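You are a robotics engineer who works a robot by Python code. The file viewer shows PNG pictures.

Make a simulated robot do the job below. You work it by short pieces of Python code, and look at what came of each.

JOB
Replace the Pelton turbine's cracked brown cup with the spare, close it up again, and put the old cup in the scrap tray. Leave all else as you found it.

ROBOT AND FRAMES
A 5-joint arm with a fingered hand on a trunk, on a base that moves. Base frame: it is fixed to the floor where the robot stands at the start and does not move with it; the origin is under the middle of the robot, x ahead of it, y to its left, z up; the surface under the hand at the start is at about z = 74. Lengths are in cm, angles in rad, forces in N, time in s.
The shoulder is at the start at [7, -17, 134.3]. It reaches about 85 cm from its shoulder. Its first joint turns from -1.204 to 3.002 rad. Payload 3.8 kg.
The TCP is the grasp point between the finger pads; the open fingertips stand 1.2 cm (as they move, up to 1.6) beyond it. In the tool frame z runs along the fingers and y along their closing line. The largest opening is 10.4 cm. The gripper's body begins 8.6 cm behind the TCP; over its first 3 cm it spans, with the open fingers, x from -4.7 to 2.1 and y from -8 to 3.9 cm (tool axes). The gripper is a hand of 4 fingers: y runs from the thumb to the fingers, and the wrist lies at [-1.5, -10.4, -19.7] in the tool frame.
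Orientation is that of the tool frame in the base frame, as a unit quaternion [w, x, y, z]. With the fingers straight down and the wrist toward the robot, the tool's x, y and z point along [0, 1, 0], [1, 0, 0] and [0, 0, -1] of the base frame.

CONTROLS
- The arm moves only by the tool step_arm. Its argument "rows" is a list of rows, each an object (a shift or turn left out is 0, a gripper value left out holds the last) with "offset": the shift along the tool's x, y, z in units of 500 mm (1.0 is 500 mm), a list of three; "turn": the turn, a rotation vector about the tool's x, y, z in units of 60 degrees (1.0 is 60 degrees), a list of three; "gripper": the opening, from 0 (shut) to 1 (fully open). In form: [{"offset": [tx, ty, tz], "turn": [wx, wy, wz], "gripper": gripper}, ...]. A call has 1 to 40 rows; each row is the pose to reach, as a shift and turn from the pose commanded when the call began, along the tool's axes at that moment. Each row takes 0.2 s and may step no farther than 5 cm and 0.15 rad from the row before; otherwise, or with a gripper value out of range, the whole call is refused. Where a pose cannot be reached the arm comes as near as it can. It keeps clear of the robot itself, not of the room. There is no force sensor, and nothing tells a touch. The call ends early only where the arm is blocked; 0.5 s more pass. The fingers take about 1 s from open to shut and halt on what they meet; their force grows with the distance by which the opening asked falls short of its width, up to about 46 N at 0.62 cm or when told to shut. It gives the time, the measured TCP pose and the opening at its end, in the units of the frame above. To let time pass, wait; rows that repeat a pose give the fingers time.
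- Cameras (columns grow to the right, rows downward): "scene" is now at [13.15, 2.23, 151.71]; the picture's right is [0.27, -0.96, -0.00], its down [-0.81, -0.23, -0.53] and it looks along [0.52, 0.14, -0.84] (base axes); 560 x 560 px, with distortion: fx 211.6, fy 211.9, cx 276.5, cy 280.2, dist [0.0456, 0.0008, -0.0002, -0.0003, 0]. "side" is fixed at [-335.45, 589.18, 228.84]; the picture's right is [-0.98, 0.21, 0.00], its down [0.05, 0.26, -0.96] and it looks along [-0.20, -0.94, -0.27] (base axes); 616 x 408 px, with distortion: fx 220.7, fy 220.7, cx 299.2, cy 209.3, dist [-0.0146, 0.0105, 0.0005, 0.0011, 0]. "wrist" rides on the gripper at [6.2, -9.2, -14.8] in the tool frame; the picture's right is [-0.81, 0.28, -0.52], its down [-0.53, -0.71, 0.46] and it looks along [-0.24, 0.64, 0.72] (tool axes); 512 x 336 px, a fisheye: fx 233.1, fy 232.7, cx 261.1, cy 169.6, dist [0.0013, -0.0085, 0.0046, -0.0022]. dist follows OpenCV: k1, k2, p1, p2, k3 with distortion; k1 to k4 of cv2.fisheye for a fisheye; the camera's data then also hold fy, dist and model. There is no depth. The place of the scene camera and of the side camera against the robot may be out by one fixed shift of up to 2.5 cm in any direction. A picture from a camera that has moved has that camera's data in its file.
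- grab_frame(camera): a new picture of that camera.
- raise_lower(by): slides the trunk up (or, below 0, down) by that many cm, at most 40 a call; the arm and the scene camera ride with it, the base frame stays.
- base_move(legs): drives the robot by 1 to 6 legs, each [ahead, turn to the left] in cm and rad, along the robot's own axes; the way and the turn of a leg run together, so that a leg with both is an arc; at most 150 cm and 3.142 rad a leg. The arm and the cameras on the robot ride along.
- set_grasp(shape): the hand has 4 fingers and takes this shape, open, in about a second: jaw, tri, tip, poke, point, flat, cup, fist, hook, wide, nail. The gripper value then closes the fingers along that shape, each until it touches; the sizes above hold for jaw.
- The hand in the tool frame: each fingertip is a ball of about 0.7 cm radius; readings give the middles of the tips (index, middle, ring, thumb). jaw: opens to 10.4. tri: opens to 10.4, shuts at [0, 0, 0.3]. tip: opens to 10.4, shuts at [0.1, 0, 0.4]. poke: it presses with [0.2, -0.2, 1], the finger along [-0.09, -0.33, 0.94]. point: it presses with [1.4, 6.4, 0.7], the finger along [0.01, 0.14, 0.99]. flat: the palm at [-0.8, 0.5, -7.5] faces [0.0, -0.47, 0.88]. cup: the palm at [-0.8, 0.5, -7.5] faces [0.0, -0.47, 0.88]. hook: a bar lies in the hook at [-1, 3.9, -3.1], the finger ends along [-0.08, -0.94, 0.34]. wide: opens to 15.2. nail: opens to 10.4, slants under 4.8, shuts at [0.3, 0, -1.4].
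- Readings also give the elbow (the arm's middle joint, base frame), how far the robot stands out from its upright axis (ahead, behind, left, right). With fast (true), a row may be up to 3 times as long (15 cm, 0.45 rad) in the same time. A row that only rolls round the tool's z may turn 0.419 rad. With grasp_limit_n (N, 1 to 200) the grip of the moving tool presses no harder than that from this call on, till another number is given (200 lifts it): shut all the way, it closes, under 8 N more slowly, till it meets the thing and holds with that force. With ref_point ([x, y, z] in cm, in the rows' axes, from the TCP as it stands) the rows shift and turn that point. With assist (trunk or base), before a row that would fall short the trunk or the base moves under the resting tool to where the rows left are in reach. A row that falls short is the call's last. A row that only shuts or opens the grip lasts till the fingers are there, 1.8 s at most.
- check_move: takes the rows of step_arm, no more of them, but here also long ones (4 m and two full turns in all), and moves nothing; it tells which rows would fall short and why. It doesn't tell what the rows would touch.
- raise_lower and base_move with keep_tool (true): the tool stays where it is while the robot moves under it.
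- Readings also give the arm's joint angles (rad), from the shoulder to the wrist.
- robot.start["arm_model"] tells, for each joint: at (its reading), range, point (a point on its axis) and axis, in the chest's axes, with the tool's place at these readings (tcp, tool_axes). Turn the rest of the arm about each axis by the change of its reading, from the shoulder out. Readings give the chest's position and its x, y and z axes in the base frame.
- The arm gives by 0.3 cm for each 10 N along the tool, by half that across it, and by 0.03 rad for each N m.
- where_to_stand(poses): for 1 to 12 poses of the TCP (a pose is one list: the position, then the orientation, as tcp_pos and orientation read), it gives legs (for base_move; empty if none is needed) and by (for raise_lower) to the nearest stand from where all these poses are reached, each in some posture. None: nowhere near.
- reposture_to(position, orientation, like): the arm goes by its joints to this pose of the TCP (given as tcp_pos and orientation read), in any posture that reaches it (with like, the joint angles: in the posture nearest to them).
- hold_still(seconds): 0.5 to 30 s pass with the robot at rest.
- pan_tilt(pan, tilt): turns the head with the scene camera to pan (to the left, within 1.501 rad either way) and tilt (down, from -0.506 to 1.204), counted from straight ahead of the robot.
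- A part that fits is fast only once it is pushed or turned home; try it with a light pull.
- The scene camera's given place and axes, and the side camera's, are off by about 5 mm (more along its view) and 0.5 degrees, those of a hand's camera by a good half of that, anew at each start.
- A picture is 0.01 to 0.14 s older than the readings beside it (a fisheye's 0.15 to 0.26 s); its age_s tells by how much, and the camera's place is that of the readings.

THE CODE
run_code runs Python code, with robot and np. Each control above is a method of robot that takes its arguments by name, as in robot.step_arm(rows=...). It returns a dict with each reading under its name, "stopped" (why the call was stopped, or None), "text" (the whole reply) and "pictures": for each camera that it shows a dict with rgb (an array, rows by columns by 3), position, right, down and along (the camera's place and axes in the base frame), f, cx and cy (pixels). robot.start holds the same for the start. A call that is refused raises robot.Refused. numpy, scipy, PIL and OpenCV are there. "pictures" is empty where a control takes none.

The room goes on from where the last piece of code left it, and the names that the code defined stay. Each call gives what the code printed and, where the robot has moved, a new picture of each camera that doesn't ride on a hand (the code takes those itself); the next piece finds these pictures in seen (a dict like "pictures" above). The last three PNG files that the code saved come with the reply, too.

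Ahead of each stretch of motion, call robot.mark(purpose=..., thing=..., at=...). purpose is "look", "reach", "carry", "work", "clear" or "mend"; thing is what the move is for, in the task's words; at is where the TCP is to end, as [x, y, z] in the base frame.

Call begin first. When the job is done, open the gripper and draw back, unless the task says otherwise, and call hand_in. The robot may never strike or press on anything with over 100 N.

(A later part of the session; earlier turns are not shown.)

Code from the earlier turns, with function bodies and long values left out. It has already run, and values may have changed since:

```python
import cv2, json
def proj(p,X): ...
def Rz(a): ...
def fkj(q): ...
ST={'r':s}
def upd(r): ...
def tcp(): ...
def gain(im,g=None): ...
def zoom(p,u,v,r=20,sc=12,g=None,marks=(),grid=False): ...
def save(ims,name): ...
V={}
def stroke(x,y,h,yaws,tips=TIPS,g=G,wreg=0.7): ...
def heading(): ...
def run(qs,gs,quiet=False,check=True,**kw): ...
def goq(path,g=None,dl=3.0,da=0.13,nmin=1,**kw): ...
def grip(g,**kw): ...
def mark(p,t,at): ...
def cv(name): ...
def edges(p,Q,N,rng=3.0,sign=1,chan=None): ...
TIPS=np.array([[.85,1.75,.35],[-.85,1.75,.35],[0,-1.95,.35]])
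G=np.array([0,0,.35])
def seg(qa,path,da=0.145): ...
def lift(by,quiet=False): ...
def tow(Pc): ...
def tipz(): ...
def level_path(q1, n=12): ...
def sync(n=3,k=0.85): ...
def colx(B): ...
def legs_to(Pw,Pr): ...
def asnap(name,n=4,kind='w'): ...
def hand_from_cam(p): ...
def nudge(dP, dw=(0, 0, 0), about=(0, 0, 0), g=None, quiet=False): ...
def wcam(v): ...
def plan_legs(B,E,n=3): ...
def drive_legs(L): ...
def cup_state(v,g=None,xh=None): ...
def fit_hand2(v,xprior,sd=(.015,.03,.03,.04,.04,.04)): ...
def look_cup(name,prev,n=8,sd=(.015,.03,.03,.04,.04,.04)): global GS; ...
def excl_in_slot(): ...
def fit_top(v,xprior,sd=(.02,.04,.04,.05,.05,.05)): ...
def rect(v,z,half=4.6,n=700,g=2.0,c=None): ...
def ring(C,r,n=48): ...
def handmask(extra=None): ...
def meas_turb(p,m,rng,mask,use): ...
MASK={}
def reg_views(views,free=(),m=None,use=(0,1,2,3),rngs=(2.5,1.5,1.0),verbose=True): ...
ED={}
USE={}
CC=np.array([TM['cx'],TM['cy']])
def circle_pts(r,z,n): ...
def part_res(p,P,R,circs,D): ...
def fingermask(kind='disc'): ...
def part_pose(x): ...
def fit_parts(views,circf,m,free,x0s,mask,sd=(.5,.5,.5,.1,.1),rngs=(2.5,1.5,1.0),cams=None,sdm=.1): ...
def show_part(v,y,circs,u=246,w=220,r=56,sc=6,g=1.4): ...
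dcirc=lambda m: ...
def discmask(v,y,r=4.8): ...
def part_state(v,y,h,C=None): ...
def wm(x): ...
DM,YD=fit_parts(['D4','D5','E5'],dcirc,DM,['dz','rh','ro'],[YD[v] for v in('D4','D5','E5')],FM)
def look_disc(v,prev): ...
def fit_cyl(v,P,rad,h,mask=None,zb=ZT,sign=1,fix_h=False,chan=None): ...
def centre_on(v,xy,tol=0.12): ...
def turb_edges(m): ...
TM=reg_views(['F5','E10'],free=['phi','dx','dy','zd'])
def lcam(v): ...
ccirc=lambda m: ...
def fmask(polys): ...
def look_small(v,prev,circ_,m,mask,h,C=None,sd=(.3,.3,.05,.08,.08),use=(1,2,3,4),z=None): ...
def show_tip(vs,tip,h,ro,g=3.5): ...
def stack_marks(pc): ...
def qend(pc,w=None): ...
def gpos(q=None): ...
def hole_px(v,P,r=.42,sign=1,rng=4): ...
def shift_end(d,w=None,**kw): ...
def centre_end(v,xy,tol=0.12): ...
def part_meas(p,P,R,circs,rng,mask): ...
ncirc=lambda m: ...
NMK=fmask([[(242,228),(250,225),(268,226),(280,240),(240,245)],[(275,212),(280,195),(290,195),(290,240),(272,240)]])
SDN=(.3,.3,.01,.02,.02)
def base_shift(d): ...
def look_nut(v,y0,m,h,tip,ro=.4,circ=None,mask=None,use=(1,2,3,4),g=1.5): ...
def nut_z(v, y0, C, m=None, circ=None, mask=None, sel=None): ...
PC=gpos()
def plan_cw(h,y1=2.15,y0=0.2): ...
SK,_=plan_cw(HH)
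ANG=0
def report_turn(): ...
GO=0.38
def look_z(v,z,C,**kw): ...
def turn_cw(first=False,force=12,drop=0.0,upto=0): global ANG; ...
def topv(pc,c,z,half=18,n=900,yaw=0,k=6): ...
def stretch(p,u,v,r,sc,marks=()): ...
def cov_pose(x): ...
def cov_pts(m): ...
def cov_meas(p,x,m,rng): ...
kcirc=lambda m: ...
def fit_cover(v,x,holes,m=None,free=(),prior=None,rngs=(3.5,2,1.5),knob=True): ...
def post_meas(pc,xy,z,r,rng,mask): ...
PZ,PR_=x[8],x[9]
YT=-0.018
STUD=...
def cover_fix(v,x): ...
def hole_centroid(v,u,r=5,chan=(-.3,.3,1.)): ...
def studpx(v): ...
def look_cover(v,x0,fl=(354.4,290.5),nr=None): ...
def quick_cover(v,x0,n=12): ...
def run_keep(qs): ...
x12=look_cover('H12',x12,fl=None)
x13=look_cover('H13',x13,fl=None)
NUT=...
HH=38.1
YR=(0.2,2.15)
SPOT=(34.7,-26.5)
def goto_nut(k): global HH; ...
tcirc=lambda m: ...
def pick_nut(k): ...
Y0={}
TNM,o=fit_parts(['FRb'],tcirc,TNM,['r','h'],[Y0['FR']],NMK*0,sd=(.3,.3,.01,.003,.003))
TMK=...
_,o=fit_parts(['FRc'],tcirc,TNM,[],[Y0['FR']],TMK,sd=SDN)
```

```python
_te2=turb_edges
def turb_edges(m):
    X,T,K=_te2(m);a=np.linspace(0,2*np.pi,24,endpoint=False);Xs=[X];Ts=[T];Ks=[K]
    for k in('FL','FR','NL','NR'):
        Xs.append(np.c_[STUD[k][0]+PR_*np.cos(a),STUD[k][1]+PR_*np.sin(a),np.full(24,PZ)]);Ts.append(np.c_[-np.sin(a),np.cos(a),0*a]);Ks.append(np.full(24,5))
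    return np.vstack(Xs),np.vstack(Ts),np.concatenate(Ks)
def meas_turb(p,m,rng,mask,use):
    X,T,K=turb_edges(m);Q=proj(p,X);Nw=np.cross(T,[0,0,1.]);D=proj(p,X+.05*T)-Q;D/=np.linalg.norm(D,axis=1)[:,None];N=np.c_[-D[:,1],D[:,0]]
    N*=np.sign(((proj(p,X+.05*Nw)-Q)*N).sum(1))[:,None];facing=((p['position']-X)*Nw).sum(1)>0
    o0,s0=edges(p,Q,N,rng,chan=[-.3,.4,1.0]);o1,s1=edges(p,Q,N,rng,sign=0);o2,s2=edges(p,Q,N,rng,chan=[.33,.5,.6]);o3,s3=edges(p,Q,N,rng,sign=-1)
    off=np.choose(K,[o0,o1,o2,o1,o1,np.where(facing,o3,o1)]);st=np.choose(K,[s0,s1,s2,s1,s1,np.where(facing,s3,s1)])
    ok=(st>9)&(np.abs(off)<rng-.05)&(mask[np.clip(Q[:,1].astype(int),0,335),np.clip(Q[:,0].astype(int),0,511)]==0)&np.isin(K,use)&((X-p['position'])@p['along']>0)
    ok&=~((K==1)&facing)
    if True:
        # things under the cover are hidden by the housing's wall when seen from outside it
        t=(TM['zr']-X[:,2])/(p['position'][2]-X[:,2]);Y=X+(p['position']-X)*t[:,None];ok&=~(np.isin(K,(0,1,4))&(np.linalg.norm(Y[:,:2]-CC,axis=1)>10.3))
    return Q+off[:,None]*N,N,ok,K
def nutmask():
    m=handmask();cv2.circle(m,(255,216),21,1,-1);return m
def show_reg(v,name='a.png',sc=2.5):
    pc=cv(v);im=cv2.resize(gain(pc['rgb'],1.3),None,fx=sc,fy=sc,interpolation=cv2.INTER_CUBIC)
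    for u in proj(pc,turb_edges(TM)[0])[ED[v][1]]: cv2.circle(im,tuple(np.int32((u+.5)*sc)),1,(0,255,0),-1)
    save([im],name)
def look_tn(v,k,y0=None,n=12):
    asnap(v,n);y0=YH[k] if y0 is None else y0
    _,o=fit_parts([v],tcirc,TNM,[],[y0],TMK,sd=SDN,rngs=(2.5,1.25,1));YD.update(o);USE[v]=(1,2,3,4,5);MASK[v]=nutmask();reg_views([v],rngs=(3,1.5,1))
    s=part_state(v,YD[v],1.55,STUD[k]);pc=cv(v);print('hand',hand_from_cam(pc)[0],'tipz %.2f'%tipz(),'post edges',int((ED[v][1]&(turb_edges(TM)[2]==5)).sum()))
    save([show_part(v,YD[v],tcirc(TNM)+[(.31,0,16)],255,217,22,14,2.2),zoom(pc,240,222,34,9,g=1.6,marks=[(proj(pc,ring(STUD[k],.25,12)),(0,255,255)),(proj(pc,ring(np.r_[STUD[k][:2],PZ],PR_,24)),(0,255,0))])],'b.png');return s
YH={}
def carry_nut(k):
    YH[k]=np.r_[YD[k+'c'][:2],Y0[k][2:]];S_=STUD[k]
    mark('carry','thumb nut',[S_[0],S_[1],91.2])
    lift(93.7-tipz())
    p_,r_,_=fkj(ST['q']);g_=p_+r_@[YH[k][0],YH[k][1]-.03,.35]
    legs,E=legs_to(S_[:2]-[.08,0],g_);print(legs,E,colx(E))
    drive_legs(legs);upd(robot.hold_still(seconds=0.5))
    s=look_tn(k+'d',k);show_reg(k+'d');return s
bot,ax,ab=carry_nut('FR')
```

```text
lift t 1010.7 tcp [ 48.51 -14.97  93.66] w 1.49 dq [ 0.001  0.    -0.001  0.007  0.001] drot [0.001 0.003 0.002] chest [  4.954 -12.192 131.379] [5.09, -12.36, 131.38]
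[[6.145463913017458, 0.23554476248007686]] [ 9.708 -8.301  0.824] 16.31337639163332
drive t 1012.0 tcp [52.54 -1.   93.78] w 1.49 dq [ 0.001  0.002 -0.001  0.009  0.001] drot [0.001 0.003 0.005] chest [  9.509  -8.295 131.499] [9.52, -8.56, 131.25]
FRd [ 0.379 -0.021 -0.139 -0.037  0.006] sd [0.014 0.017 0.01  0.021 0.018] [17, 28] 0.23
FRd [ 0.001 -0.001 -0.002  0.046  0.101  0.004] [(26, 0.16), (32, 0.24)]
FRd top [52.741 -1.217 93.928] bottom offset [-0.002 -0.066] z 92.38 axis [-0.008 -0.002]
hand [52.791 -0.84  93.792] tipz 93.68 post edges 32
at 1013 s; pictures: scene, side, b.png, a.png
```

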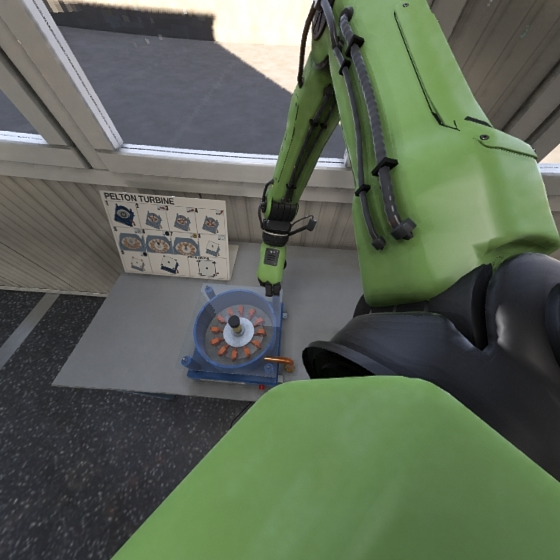

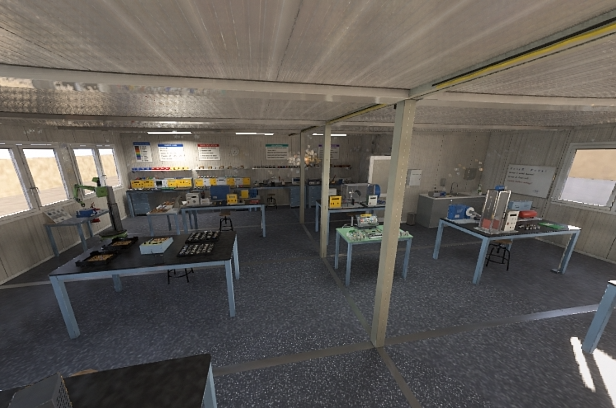

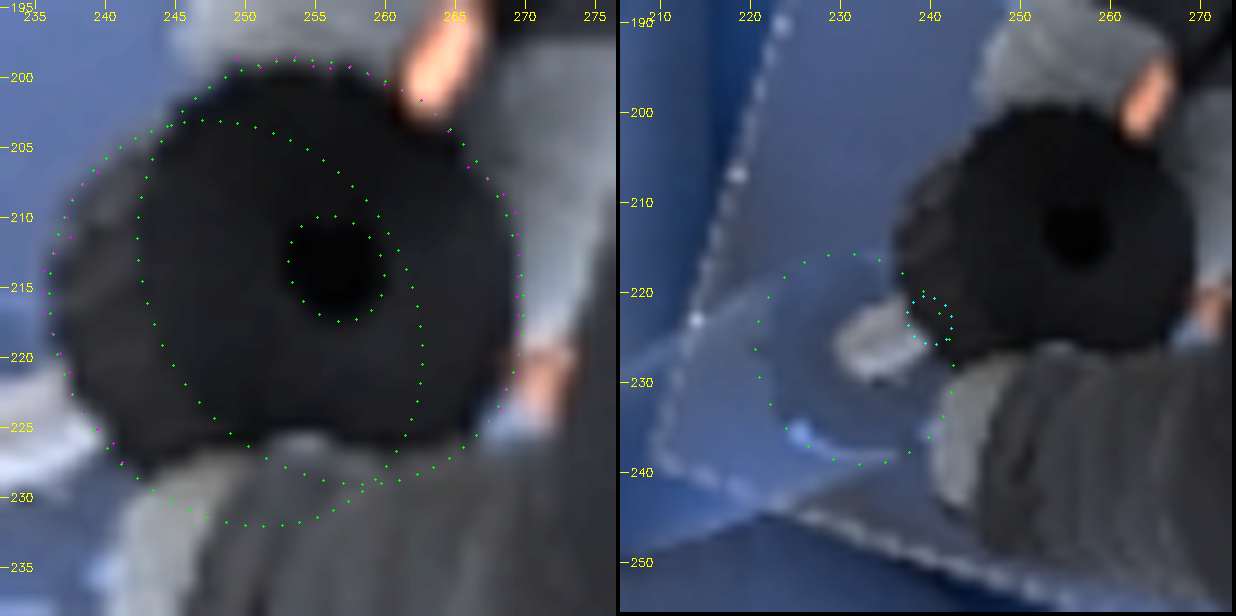

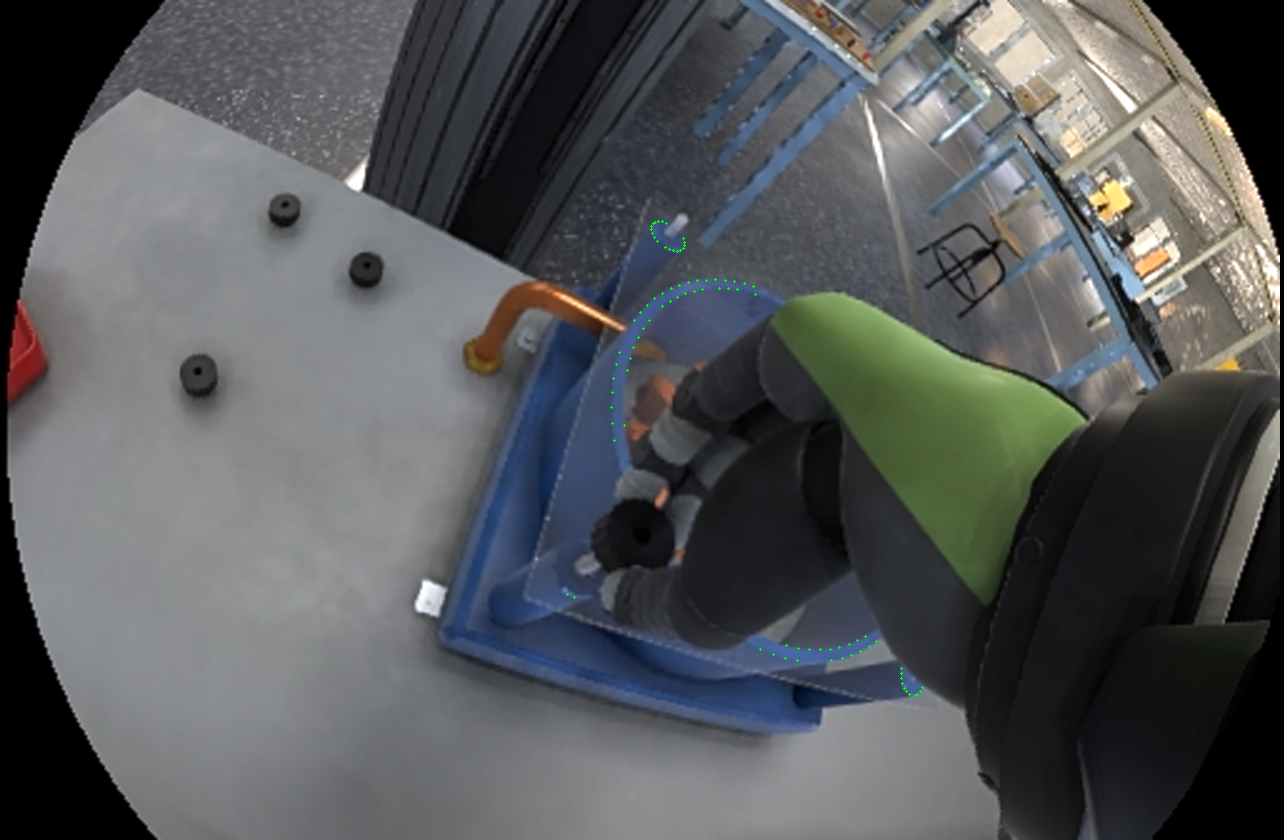

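```python
k='FR';YH[k][:2]=YD['FRd'][:2]
lift(91.1-bot[2])
bot,ax,ab=look_tn('FRe',k)
show_tip(['FRe'],STUD[k],1.55,.31,2.5)
```

```text
lift t 1013.5 tcp [52.75 -0.91 92.48] w 1.49 dq [-0.     0.002 -0.003  0.007 -0.001] drot [-0.003  0.002  0.004] chest [  9.719  -8.206 130.199] [9.67, -8.18, 130.17]
FRe [ 0.378 -0.023 -0.139 -0.041  0.006] sd [0.015 0.017 0.01  0.02  0.018] [17, 27] 0.25
FRe [-0.001  0.002 -0.006 -0.06   0.004 -0.007] [(25, 0.2), (30, 0.14)]
FRe top [52.762 -1.26  92.636] bottom offset [ 0.011 -0.114] z 91.09 axis [-0.003  0.   ]
hand [52.811 -0.885 92.498] tipz 92.42 post edges 14
FRe tip [247.185 219.72 ] hole bottom [247.396 218.662] top [256.572 213.728] along -0.10 cm, across 0.07 cm
at 1013 s; pictures: scene, side, b.png, c.png
```

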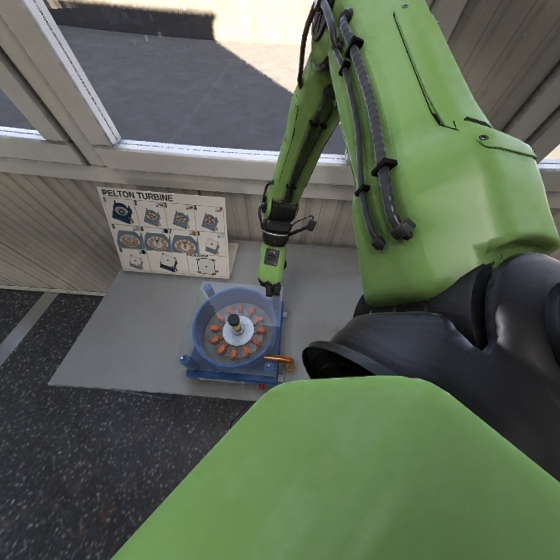

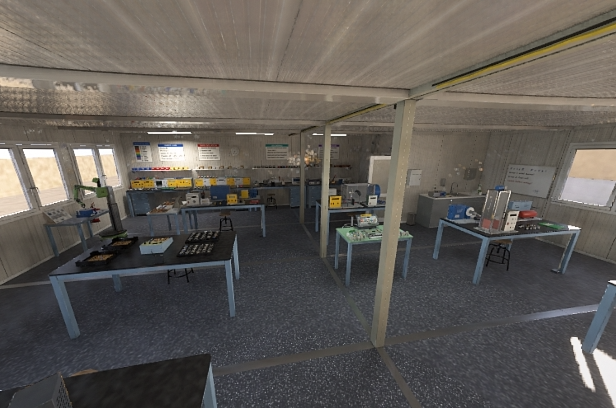

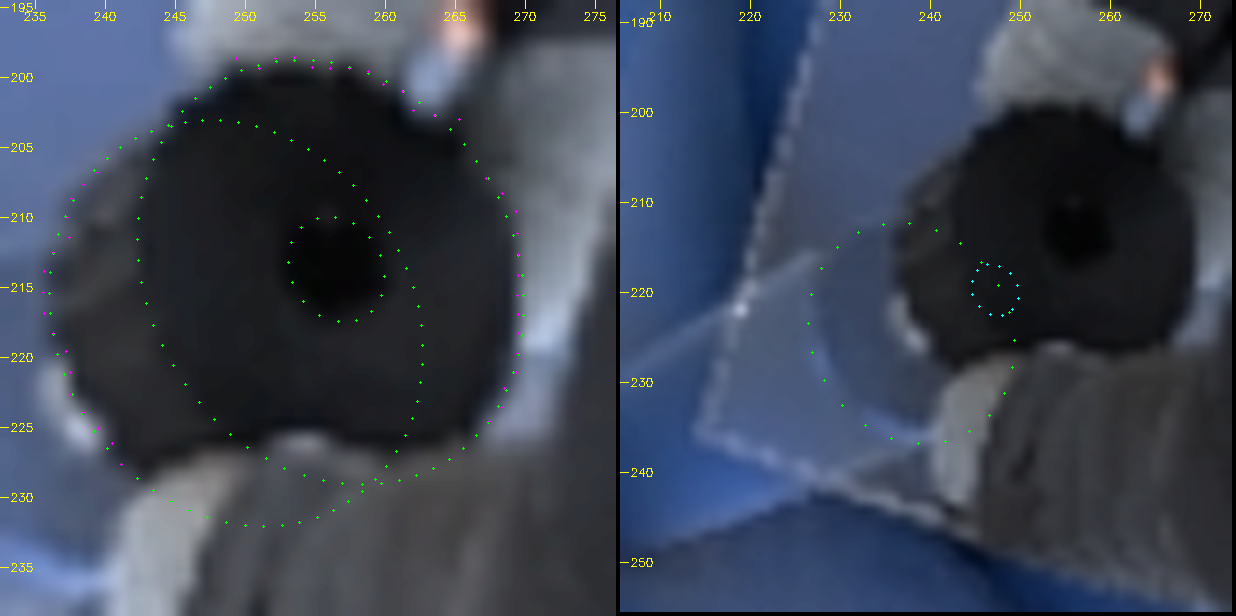

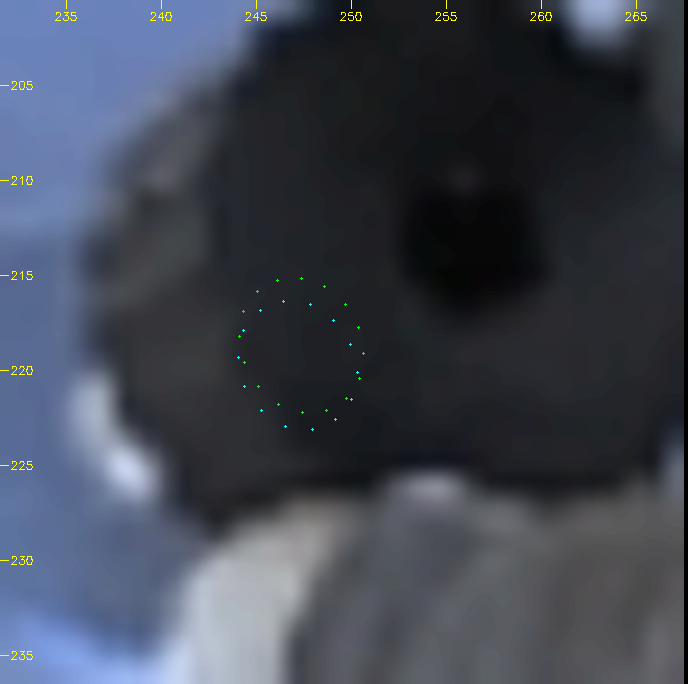

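```python
def trim_tn(k,v,d):
    q1,dz=nudge(d,about=ab);run_keep([q1,q1]);return look_tn(v,k)
bot,ax,ab=trim_tn(k,'FRf',[0,0.11])
if np.linalg.norm(bot[:2]-STUD[k][:2])<0.06:
    mark('work','thumb nut',[STUD[k][0],STUD[k][1],91.2]);lift(90.4-bot[2]);bot,ax,ab=look_tn('FRg',k);show_tip(['FRf','FRg'],STUD[k],1.55,.31,2.5)
```

```text
nudge dz 0.17
 t 1014.1 tcp [52.7  -0.69 92.55] w 1.49 dq [-0.     0.003 -0.003  0.006  0.001] drot [-0.003  0.002  0.004] chest [  9.67   -8.097 130.096] [9.7, -8.18, 130.17]
FRf [ 0.385 -0.024 -0.14  -0.035  0.009] sd [0.014 0.017 0.01  0.022 0.017] [15, 28] 0.21
FRf [ 0.002 -0.002 -0.001 -0.065 -0.075  0.007] [(1, 0.06), (25, 0.23), (31, 0.14)]
FRf top [52.733 -1.164 92.764] bottom offset [-0.002 -0.021] z 91.21 axis [-0.013  0.002]
hand [52.781 -0.78  92.626] tipz 92.60 post edges 25
lift t 1014.9 tcp [52.67 -0.76 91.79] w 1.49 dq [-0.     0.001 -0.003  0.007  0.001] drot [-0.     0.005  0.005] chest [  9.639  -8.166 129.336] [9.55, -8.34, 129.38]
FRg [ 0.396 -0.011 -0.142 -0.043 -0.   ] sd [0.016 0.016 0.01  0.019 0.02 ] [16, 25] 0.21
FRg [ 0.001 -0.002  0.001 -0.06   0.015 -0.066] [(28, 0.13), (32, 0.19)]
FRg top [52.788 -1.117 91.987] bottom offset [0.038 0.042] z 90.44 axis [-0.003 -0.008]
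hand [52.85  -0.725 91.848] tipz 91.80 post edges 20
FRf tip [245.35  219.897] hole bottom [247.228 218.707] top [256.49  213.697] along -0.33 cm, across 0.01 cm
FRg tip [249.239 216.703] hole bottom [247.376 218.455] top [256.442 213.482] along 0.37 cm, across -0.05 cm
at 1015 s; pictures: scene, side, b.png, c.png
```

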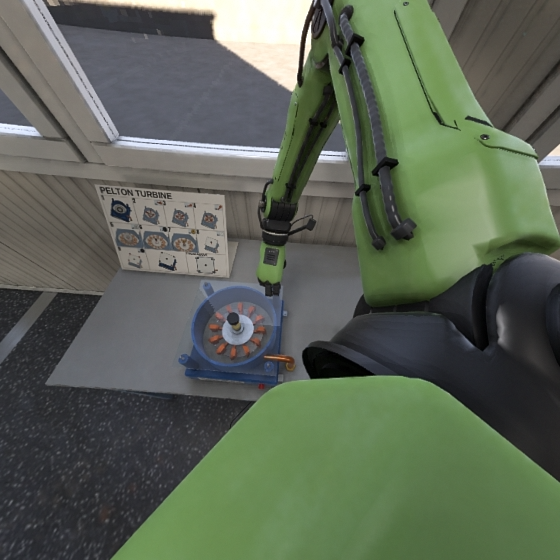

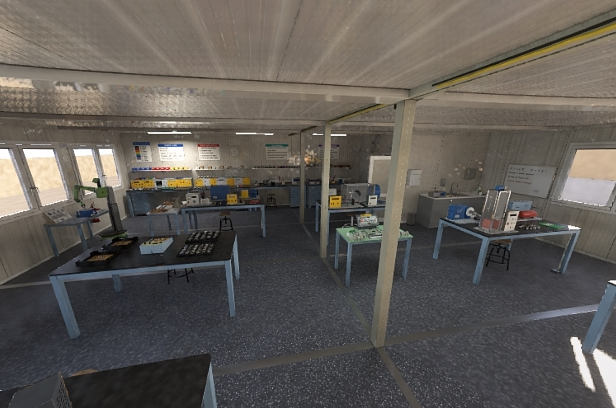

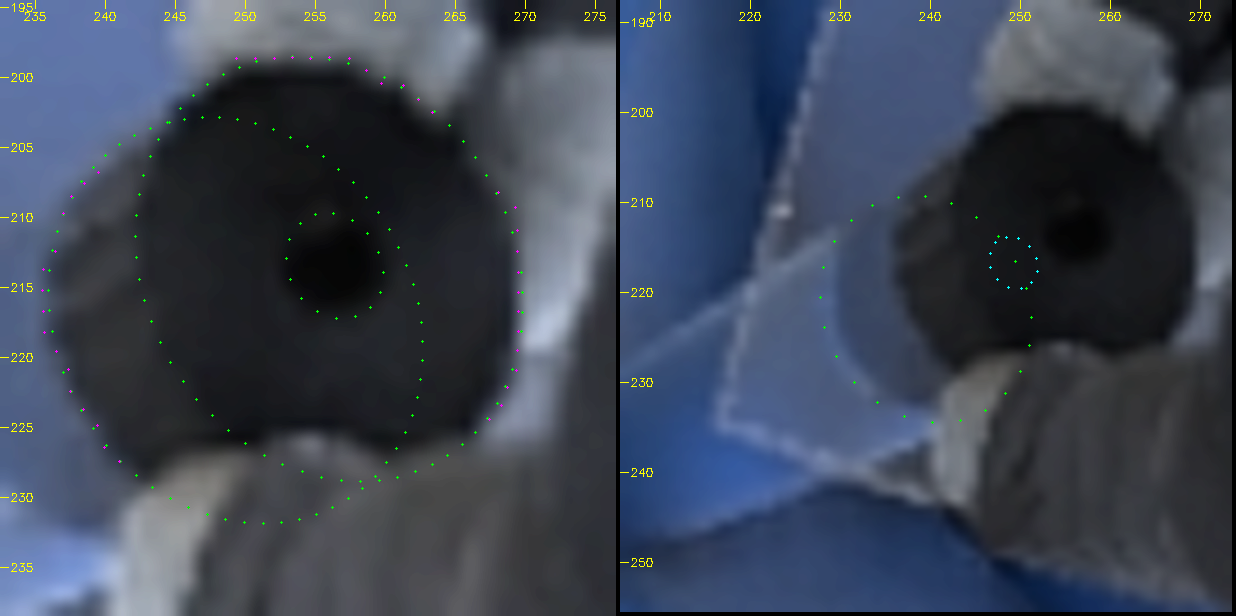

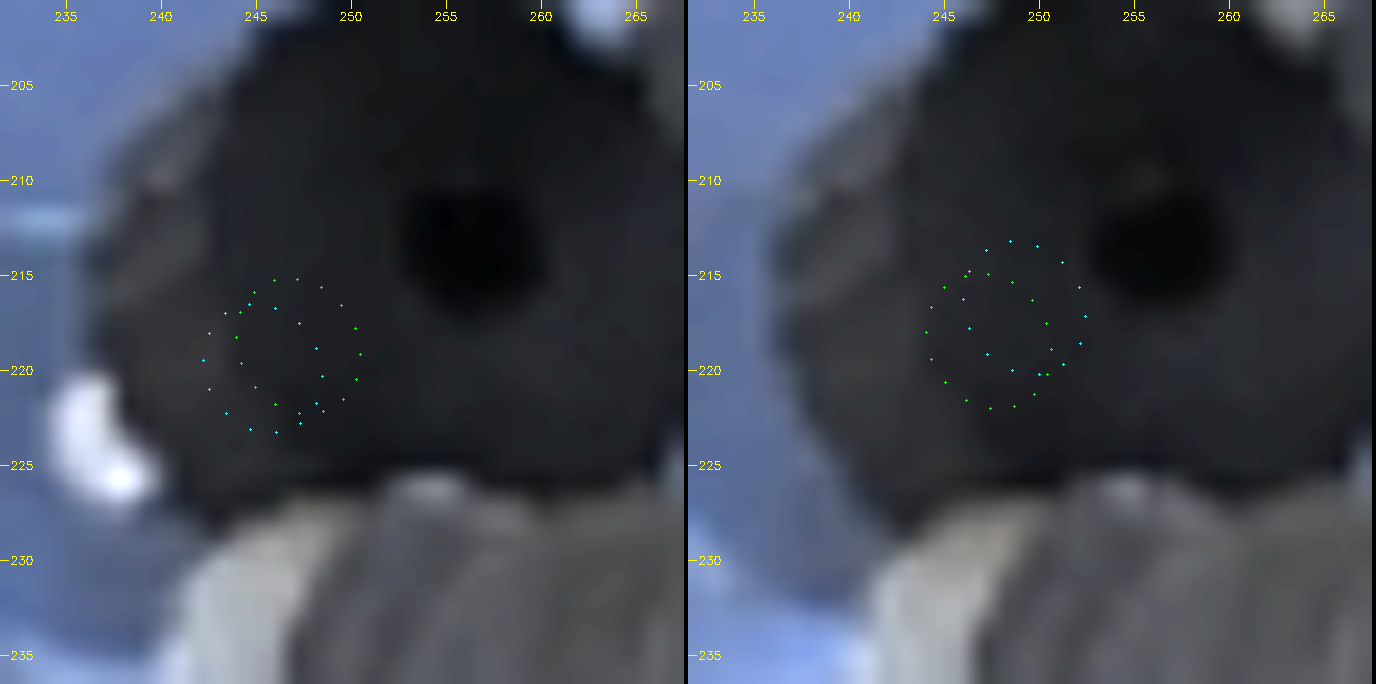

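```python
lift(-0.75)
bot,ax,ab=look_tn('FRh',k);show_tip(['FRg','FRh'],STUD[k],1.55,.31,2.5)
def tn_z(v,k,z): return nut_z(v,z,STUD[k],m=TNM,circ=tcirc,mask=TMK)
print('now',tn_z('FRh',k,91.4))
for v,kk in(('R1','FR'),('R2','FR'),('R3','FR'),('NR1','NR'),('NR2','NR'),('NR3','NR'),('NL1','NL'),('NL2','NL'),('NL3','NL')):
    USE[v]=(2,3,5);MASK[v]=nutmask();reg_views([v],verbose=False);print(v,round(tn_z(v,kk,91.05),3),hand_from_cam(cv(v))[0],ED[v][1].sum())
```

```text
lift t 1015.7 tcp [52.65 -0.69 91.11] w 1.62 dq [ 0.005  0.003 -0.002  0.009  0.002] drot [0.001 0.003 0.005] chest [  9.619  -8.096 128.656] [9.63, -8.38, 128.41]
FRh [ 0.414  0.002 -0.142 -0.051  0.001] sd [0.015 0.016 0.01  0.019 0.02 ] [16, 26] 0.24
FRh [ 0.     0.001 -0.003 -0.005 -0.052 -0.036] [(18, 0.17), (31, 0.18)]
FRh top [52.645 -1.124 91.295] bottom offset [-0.12   0.035] z 89.75 axis [ 0.006 -0.008]
hand [52.724 -0.717 91.157] tipz 90.98 post edges 20
FRg tip [249.239 216.703] hole bottom [247.376 218.455] top [256.442 213.482] along 0.37 cm, across -0.05 cm
FRh tip [252.939 215.94 ] hole bottom [247.272 218.108] top [256.305 213.244] along 0.91 cm, across 0.07 cm
now 91.35261706087562
R1 91.057 [52.955 -1.346 95.001] 175
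R2 91.141 [52.954 -1.256 91.002] 153
R3 91.186 [52.906 -1.002 91.129] 71
NR1 91.126 [31.993 -1.12  95.038] 81
NR2 91.117 [32.048 -0.963 91.035] 82
NR3 90.449 [32.442 -0.98  91.149] 25
NL1 91.205 [32.578 19.832 94.095] 41
NL2 91.32 [32.485 19.886 91.146] 13
NL3 91.091 [32.405 20.262 91.061] 74
at 1016 s; pictures: scene, side, b.png, c.png
```

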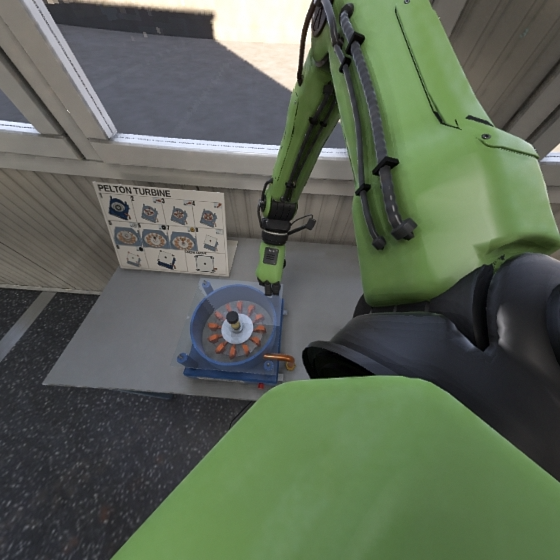

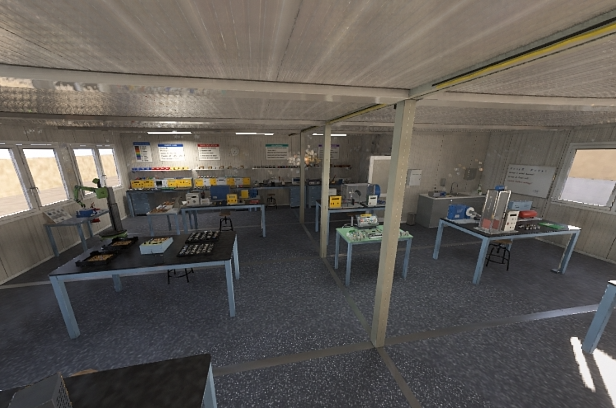

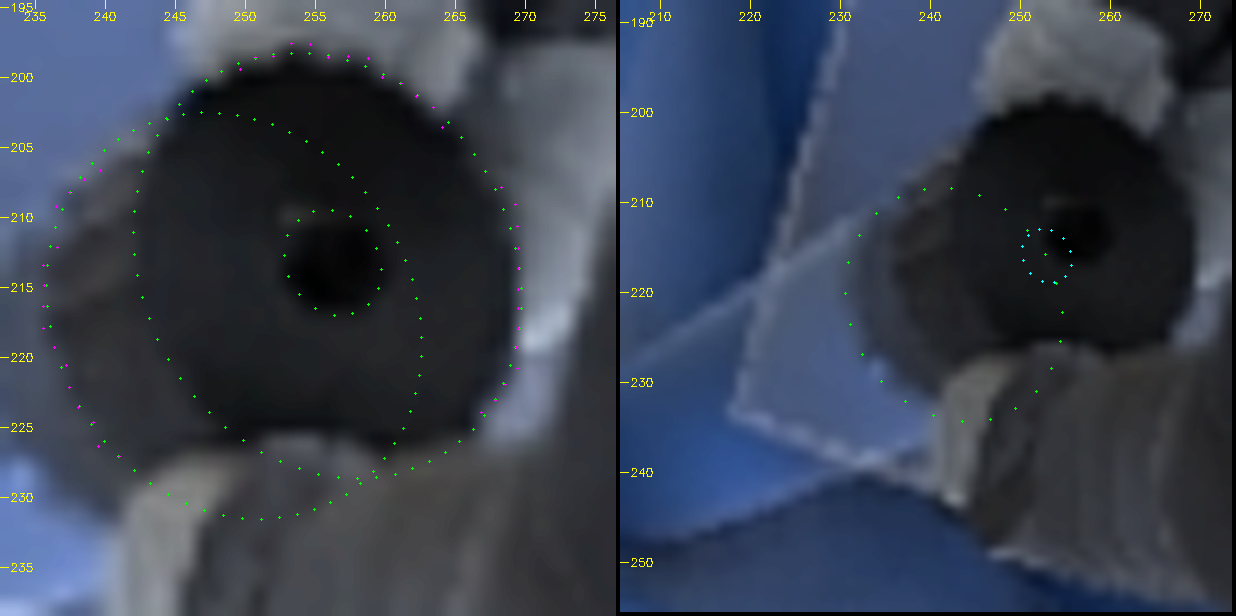

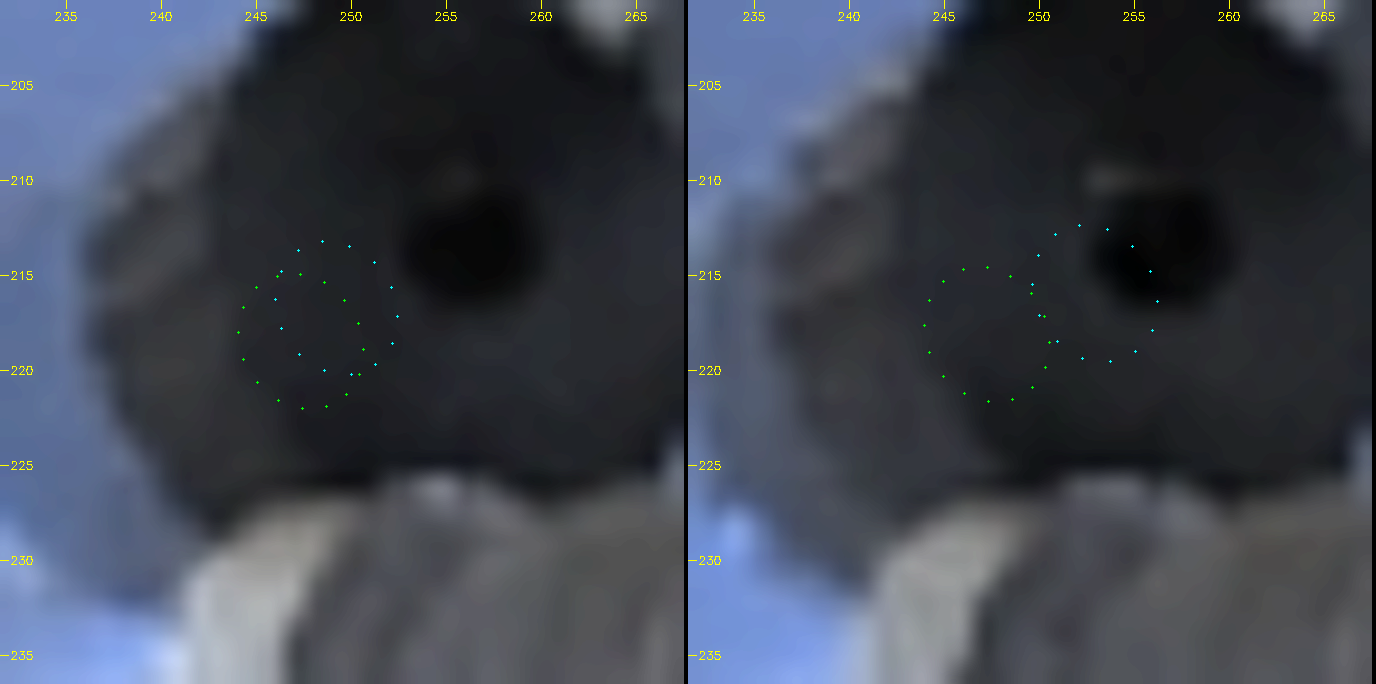

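```python
def plan_g(pc,h,g,y1=2.15,y0=0.2):
    ys=np.linspace(y0,y1,32);o=stroke(pc[0],pc[1],h,ys,TIPS,g)
    return [k_[0] for k_ in o],max(np.abs(k_[1]).max() for k_ in o),all(k_[3] for k_ in o)
def look_tz(v,k,z=91.3):
    asnap(v,8);USE[v]=(1,2,3,4,5);MASK[v]=nutmask();reg_views([v],verbose=False);zz=tn_z(v,k,z);print(v,'nut top %.3f'%zz,'hand',hand_from_cam(cv(v))[0],ED[v][1].sum());return zz
def first_stroke(k,v):
    global PC,HH,SK,ANG,YR
    P,R=part_pose(YD[v]);a=P-R[:,2]*(0.47-P[2]);g=np.array([a[0]-.02,a[1]-.03,.35])
    p_,r_,_=fkj(ST['q']);PC=p_+r_@g;HH=-PC[2];SK,m_,ok=plan_g(PC,HH,g);print('g',g,'PC',PC,m_,ok,ST['q']-SK[-1])
    best=None
    for y1 in(2.15,2.1,2.05):
        S2,m2,ok2=plan_g(PC,HH,G,y1);print(y1,m2,ok2,S2[-1][0])
        if ok2: best=(S2,y1);break
    assert best and m_<.35 and m2<.35
    ANG=0;YR=(0.2,2.15);mark('work','thumb nut',tow(PC)+[0,0,.35]);turn_cw(first=True)
    SK=best[0];YR=(0.2,best[1])
first_stroke('FR','FRh');look_tz('FR1',k)
for i in range(3):
    turn_cw(drop=0.15 if i==0 else 0);look_tz('FR%d'%(i+2),k)
save([zoom(wcam('FR%d'%i),254,215,26,6,g=2.4) for i in range(1,5)],'b.png');show_reg('FR4')
```

```text
g [0.394 0.003 0.35 ] PC [ 34.449 -26.639 -37.9  ] 0.5413907793784816 True [-0.001  0.002 -0.    -0.001  0.002]
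2.15 0.539460212992779 True -1.109234718495822
Traceback (most recent call last):
  File "code193", line 17, in <module>
    first_stroke('FR','FRh');look_tz('FR1',k)
    ~~~~~~~~~~~~^^^^^^^^^^^^
  File "code193", line 14, in first_stroke
    assert best and m_<.35 and m2<.35
           ^^^^^^^^^^^^^^^^^^^^^^^^^^
AssertionError
at 1016 s; pictures: none, as the robot has not moved
```

```python
ys=np.linspace(.2,2.15,32)
for h in np.arange(37.5,38.8,.1):
    o=stroke(PC[0],PC[1],h,ys,TIPS,G);d=np.array([np.abs(k_[1]).max() for k_ in o]);Q_=np.array([k_[0] for k_ in o]);print('%.1f'%h,all(k_[3] for k_ in o),d[::2].round(2),'max %.2f'%d.max(),'jump %.2f'%np.abs(np.diff(Q_,axis=0)).max())
```

```text
37.5 True [0.56 0.48 0.39 0.32 0.24 0.18 0.13 0.08 0.04 0.   0.04 0.06 0.08 0.09 0.08 0.05] max 0.56 jump 0.06
37.6 True [0.56 0.47 0.39 0.31 0.24 0.17 0.12 0.07 0.03 0.01 0.05 0.07 0.09 0.1  0.09 0.06] max 0.56 jump 0.06
37.7 True [0.55 0.46 0.38 0.3  0.23 0.16 0.11 0.06 0.02 0.02 0.06 0.09 0.1  0.11 0.11 0.07] max 0.55 jump 0.06
37.8 True [0.55 0.46 0.37 0.29 0.22 0.15 0.09 0.05 0.   0.04 0.07 0.1  0.11 0.12 0.12 0.08] max 0.55 jump 0.06
37.9 True [0.54 0.45 0.36 0.28 0.21 0.14 0.08 0.03 0.01 0.05 0.08 0.11 0.12 0.13 0.13 0.09] max 0.54 jump 0.06
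38.0 True [0.53 0.44 0.35 0.27 0.2  0.13 0.07 0.02 0.02 0.06 0.09 0.12 0.14 0.14 0.14 0.1 ] max 0.53 jump 0.06
38.1 True [0.53 0.43 0.34 0.26 0.18 0.11 0.05 0.   0.04 0.08 0.11 0.13 0.15 0.16 0.16 0.12] max 0.53 jump 0.06
38.2 True [0.52 0.42 0.33 0.25 0.17 0.09 0.03 0.02 0.06 0.09 0.12 0.15 0.16 0.17 0.17 0.13] max 0.52 jump 0.06
38.3 True [0.2  0.16 0.11 0.07 0.03 0.02 0.01 0.06 0.08 0.11 0.14 0.16 0.17 0.19 0.18 0.14] max 0.20 jump 0.10
38.4 True [0.22 0.18 0.14 0.11 0.09 0.07 0.11 0.13 0.12 0.12 0.15 0.17 0.18 0.2  0.2  0.15] max 0.22 jump 0.08
38.5 True [0.24 0.2  0.17 0.17 0.2  0.1  0.22 0.24 0.21 0.16 0.17 0.19 0.2  0.22 0.22 0.17] max 0.35 jump 0.22
38.6 True [0.26 0.23 0.22 0.31 0.38 0.18 0.22 0.24 0.29 0.23 0.18 0.2  0.23 0.24 0.23 0.18] max 0.46 jump 0.25
38.7 True [0.28 0.27 0.28 0.26 0.3  0.35 0.45 0.51 0.44 0.28 0.22 0.23 0.25 0.26 0.25 0.19] max 0.53 jump 0.27
at 1016 s; pictures: none, as the robot has not moved
```

```python
def best_h(pc):
    best=None
    for y1 in(2.15,2.1,2.05):
        ys=np.linspace(.2,y1,32)
        for h in np.arange(37.2,39.6,.07):
            o=stroke(pc[0],pc[1],h,ys,TIPS,G)
            if not all(k_[3] for k_ in o): continue
            Q_=np.array([k_[0] for k_ in o]);s_=max(np.abs(k_[1]).max() for k_ in o)+max(0,np.abs(np.diff(Q_,axis=0)).max()-.08)+(2.15-y1)*.5
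            if best is None or s_<best[0]: best=(s_,h,y1,list(Q_))
        if best and best[0]<.25: break
    return best
def first_stroke(k,v):
    global PC,HH,SK,ANG,YR,NEXT
    P,R=part_pose(YD[v]);a=P-R[:,2]*(0.47-P[2]);g=np.array([a[0]-.02,a[1]-.03,.35])
    p_,r_,_=fkj(ST['q']);PC=p_+r_@g;HH=-PC[2];o=stroke(PC[0],PC[1],HH,np.linspace(.2,2.15,32),TIPS,g);SK=[k_[0] for k_ in o];d=np.array([np.abs(k_[1]).max() for k_ in o]);jm=np.r_[np.abs(np.diff(SK,axis=0)).max(1),0]
    bad=np.nonzero((d>.24)|(jm>.13))[0];up=0 if len(bad)==0 else bad.max()+1
    NEXT=best_h(PC);print('g',g,'PC',PC,'upto',up,'next',NEXT[:3],ST['q']-SK[-1])
    assert NEXT[0]<.3 and up<18 and np.abs(ST['q']-SK[-1]).max()<.04
    ANG=0;YR=(0.2,2.15);mark('work','thumb nut',tow(PC)+[0,0,.35]);turn_cw(first=True,upto=up)
def second_stroke(drop=.15):
    global SK,YR,HH,ANG
    _,h,y1,S2=NEXT;dl=(h-HH)-drop
    grip(GO,quiet=True)
    if dl>.08: lift(dl,True)
    SK=S2;YR=(0.2,y1);HH=h
    b=seg(ST['q'],[q_ for q_ in SK if q_[4]<ST['q'][4]-.12]);run(b,[GO]*len(b),quiet=True,check=True)
    if dl<-.08: lift(dl,True)
    f=seg(ST['q'],SK[::-1][1:]);run([ST['q']]+f,[0]*(1+len(f)),quiet=True,check=True,grasp_limit_n=12);ANG+=YR[1]-YR[0];report_turn()
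first_stroke('FR','FRh');look_tz('FR1',k)
second_stroke();look_tz('FR2',k)
for i in(3,4):
    turn_cw();look_tz('FR%d'%i,k)
save([zoom(wcam('FR%d'%i),254,215,26,6,g=2.4) for i in range(1,5)],'b.png');show_reg('FR4')
```

```text
g [0.394 0.003 0.35 ] PC [ 34.449 -26.639 -37.9  ] upto 7 next (np.float64(0.20600487557518932), np.float64(38.32000000000001), 2.15) [-0.001  0.002 -0.    -0.001  0.002]
turned 1.5 dev [ 0.192  0.144 -0.062] drot [-0.006  0.     0.003] w 1.49 [[0.92, 1.43], [-0.92, 0.85], [-0.02, -1.75]] twist 0.01
FR1 nut top 91.460 hand [53.394 -1.232 91.146] 313
turned 3.5 dev [0.171 0.306 0.098] drot [ 0.    -0.003  0.005] w 1.82 [[1.06, 1.17], [-0.85, 1.33], [-0.14, -2.06]] twist 0.07
FR2 nut top 91.435 hand [52.803 -1.065 91.074] 265
turned 5.4 dev [0.171 0.271 0.048] drot [-0.004 -0.004  0.009] w 1.5 [[0.91, 1.14], [-0.97, 1.12], [0.0, -1.94]] twist -0.01
FR3 nut top 91.344 hand [52.797 -1.046 91.1  ] 269
turned 7.4 dev [0.021 0.216 0.098] drot [-0.001  0.     0.002] w 1.51 [[0.92, 1.22], [-0.88, 1.32], [-0.01, -1.94]] twist 0.01
FR4 nut top 91.347 hand [52.84  -1.111 91.037] 274
at 1046 s; pictures: scene, side, b.png, a.png
```

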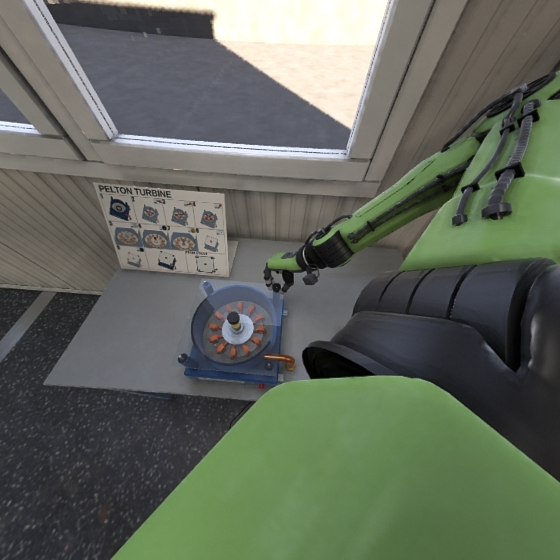

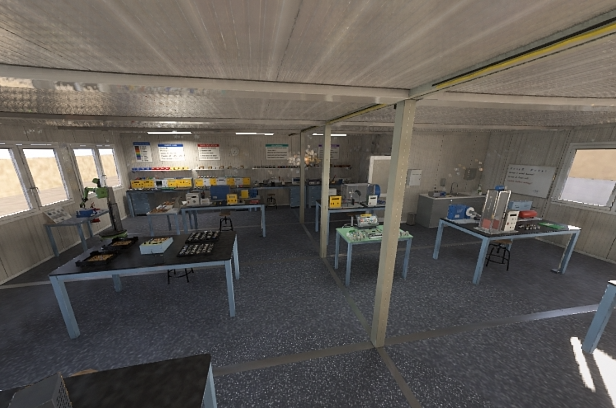

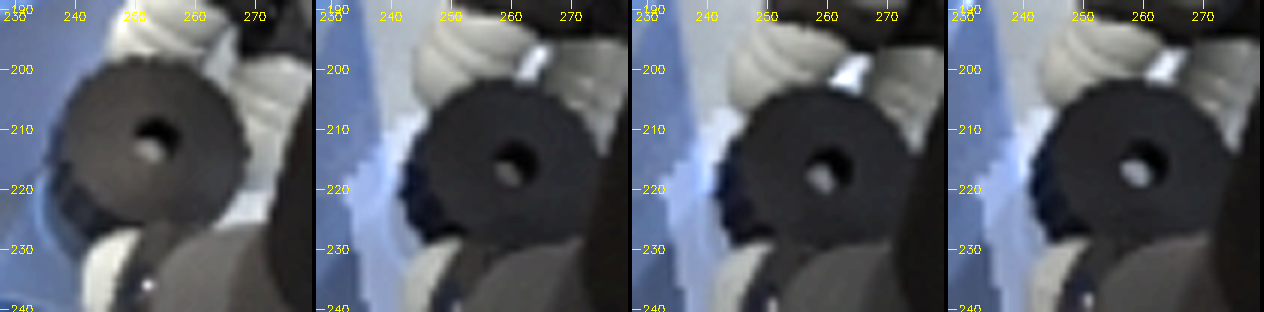

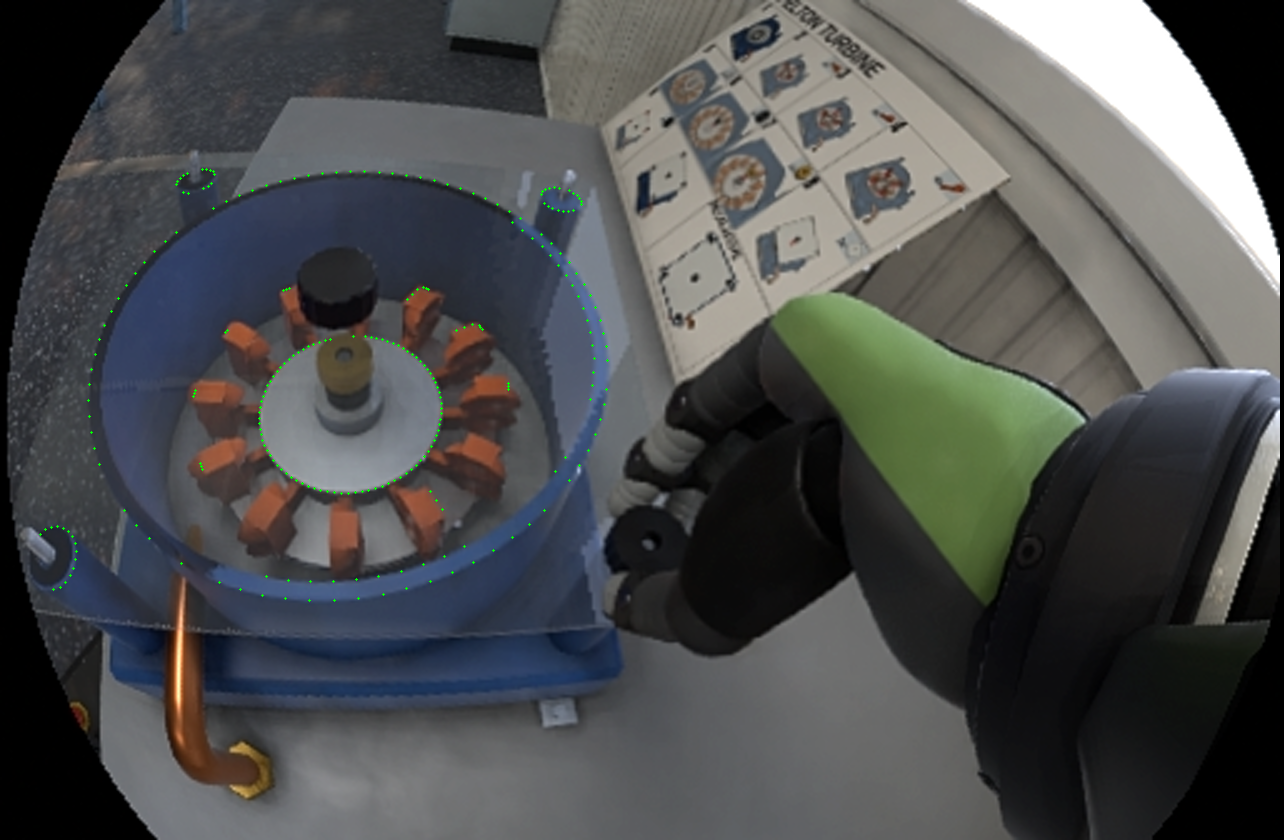

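```python
for i in range(5,11):
    turn_cw();look_tz('FR%d'%i,k,91.2)
save([zoom(wcam('FR%d'%i),256,215,20,6,g=2.4) for i in range(5,11)],'b.png')
```

```text
turned 9.3 dev [0.    0.041 0.068] drot [ 0.002 -0.005  0.004] w 1.7 [[0.87, 1.34], [-0.9, 1.29], [-0.05, -1.88]] twist 0.01
FR5 nut top 91.332 hand [52.801 -1.169 91.043] 261
turned 11.3 dev [-0.01   0.131  0.048] drot [-0.006 -0.003  0.003] w 1.78 [[0.96, 1.25], [-0.88, 1.31], [0.07, -1.94]] twist -0.01
FR6 nut top 91.240 hand [52.857 -1.17  91.021] 275
turned 13.2 dev [ 0.041  0.171 -0.062] drot [-0.    -0.001  0.013] w 1.79 [[0.83, 1.35], [-0.86, 1.36], [0.01, -1.9]] twist -0.01
FR7 nut top 90.834 hand [52.667 -1.439 90.89 ] 70
turned 15.2 dev [0.031 0.131 0.108] drot [0.001 0.001 0.002] w 1.67 [[0.79, 1.27], [-0.83, 1.43], [0.05, -1.91]] twist -0.02
FR8 nut top 91.185 hand [52.76  -1.189 91.006] 266
turned 17.1 dev [0.02  0.171 0.048] drot [ 0.003 -0.001  0.006] w 1.54 [[0.89, 1.29], [-0.79, 1.39], [0.02, -1.98]] twist 0.01
FR9 nut top 90.627 hand [52.808 -1.333 90.846] 84
turned 19.1 dev [0.14  0.174 0.048] drot [-0.005  0.001  0.007] w 1.66 [[0.91, 1.34], [-0.97, 1.35], [0.04, -1.88]] twist -0.02
FR10 nut top 91.114 hand [52.796 -1.186 91.022] 273
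at 1098 s; pictures: scene, side, b.png
```

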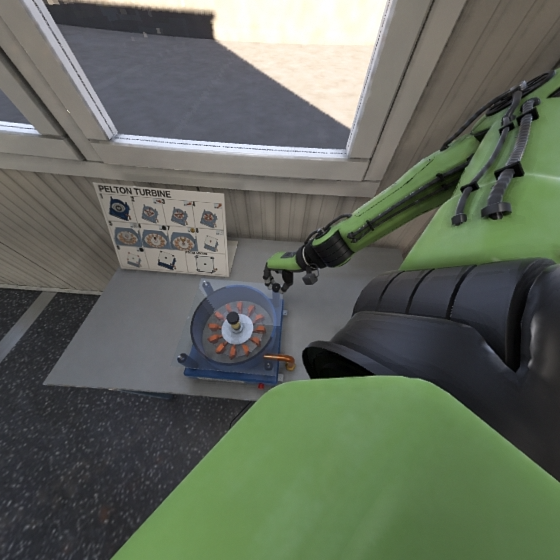

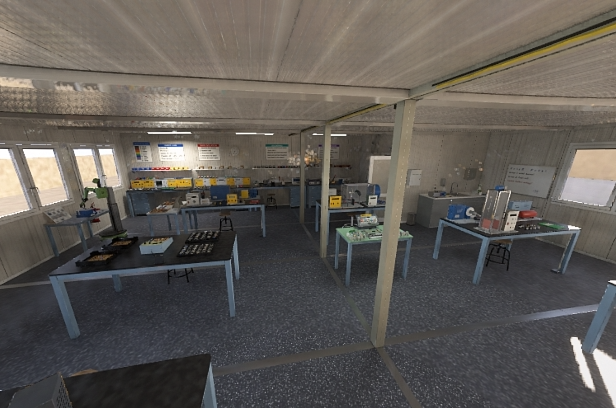

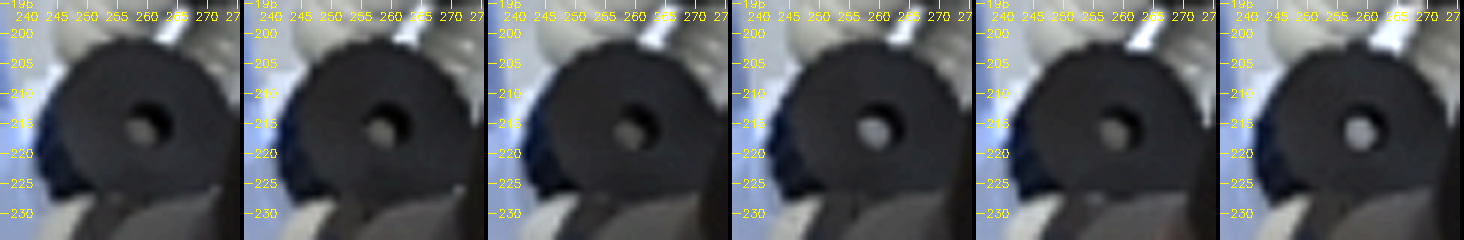

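```python
def look_tz(v,k,z=91.3,take=True):
    if take: asnap(v,8)
    USE[v]=(1,2,3,4,5);MASK[v]=nutmask();reg_views([v],verbose=False,rngs=(5,3,1.5,1));zz=tn_z(v,k,z);print(v,'nut top %.3f'%zz,'hand',hand_from_cam(cv(v))[0],ED[v][1].sum());return zz
for v in('FR7','FR9'): look_tz(v,k,91.2,False)
def twist():
    T_=np.array(ST['r']['fingertips'])[[0,1,3],:2];return np.arctan2(*(T_[:2].mean(0)-T_[2]))
turn_cw(force=20);look_tz('FR11',k,91.1)
if twist()<.06: turn_cw(force=20);look_tz('FR12',k,91.1)
save([zoom(wcam(v),256,213,26,8,g=2.4) for v in('FR10','FR11','FR12') if v in V],'b.png')
```

```text
FR7 nut top 90.380 hand [52.39  -1.533 91.041] 232
FR9 nut top 90.358 hand [52.428 -1.53  91.002] 220
turned 21.0 dev [-0.11   0.274 -0.012] drot [0.004 0.002 0.008] w 1.29 [[0.93, 0.96], [-0.76, 1.24], [-0.45, -1.67]] twist 0.19
FR11 nut top 91.096 hand [52.701 -1.043 91.059] 313
at 1107 s; pictures: scene, side, b.png
```

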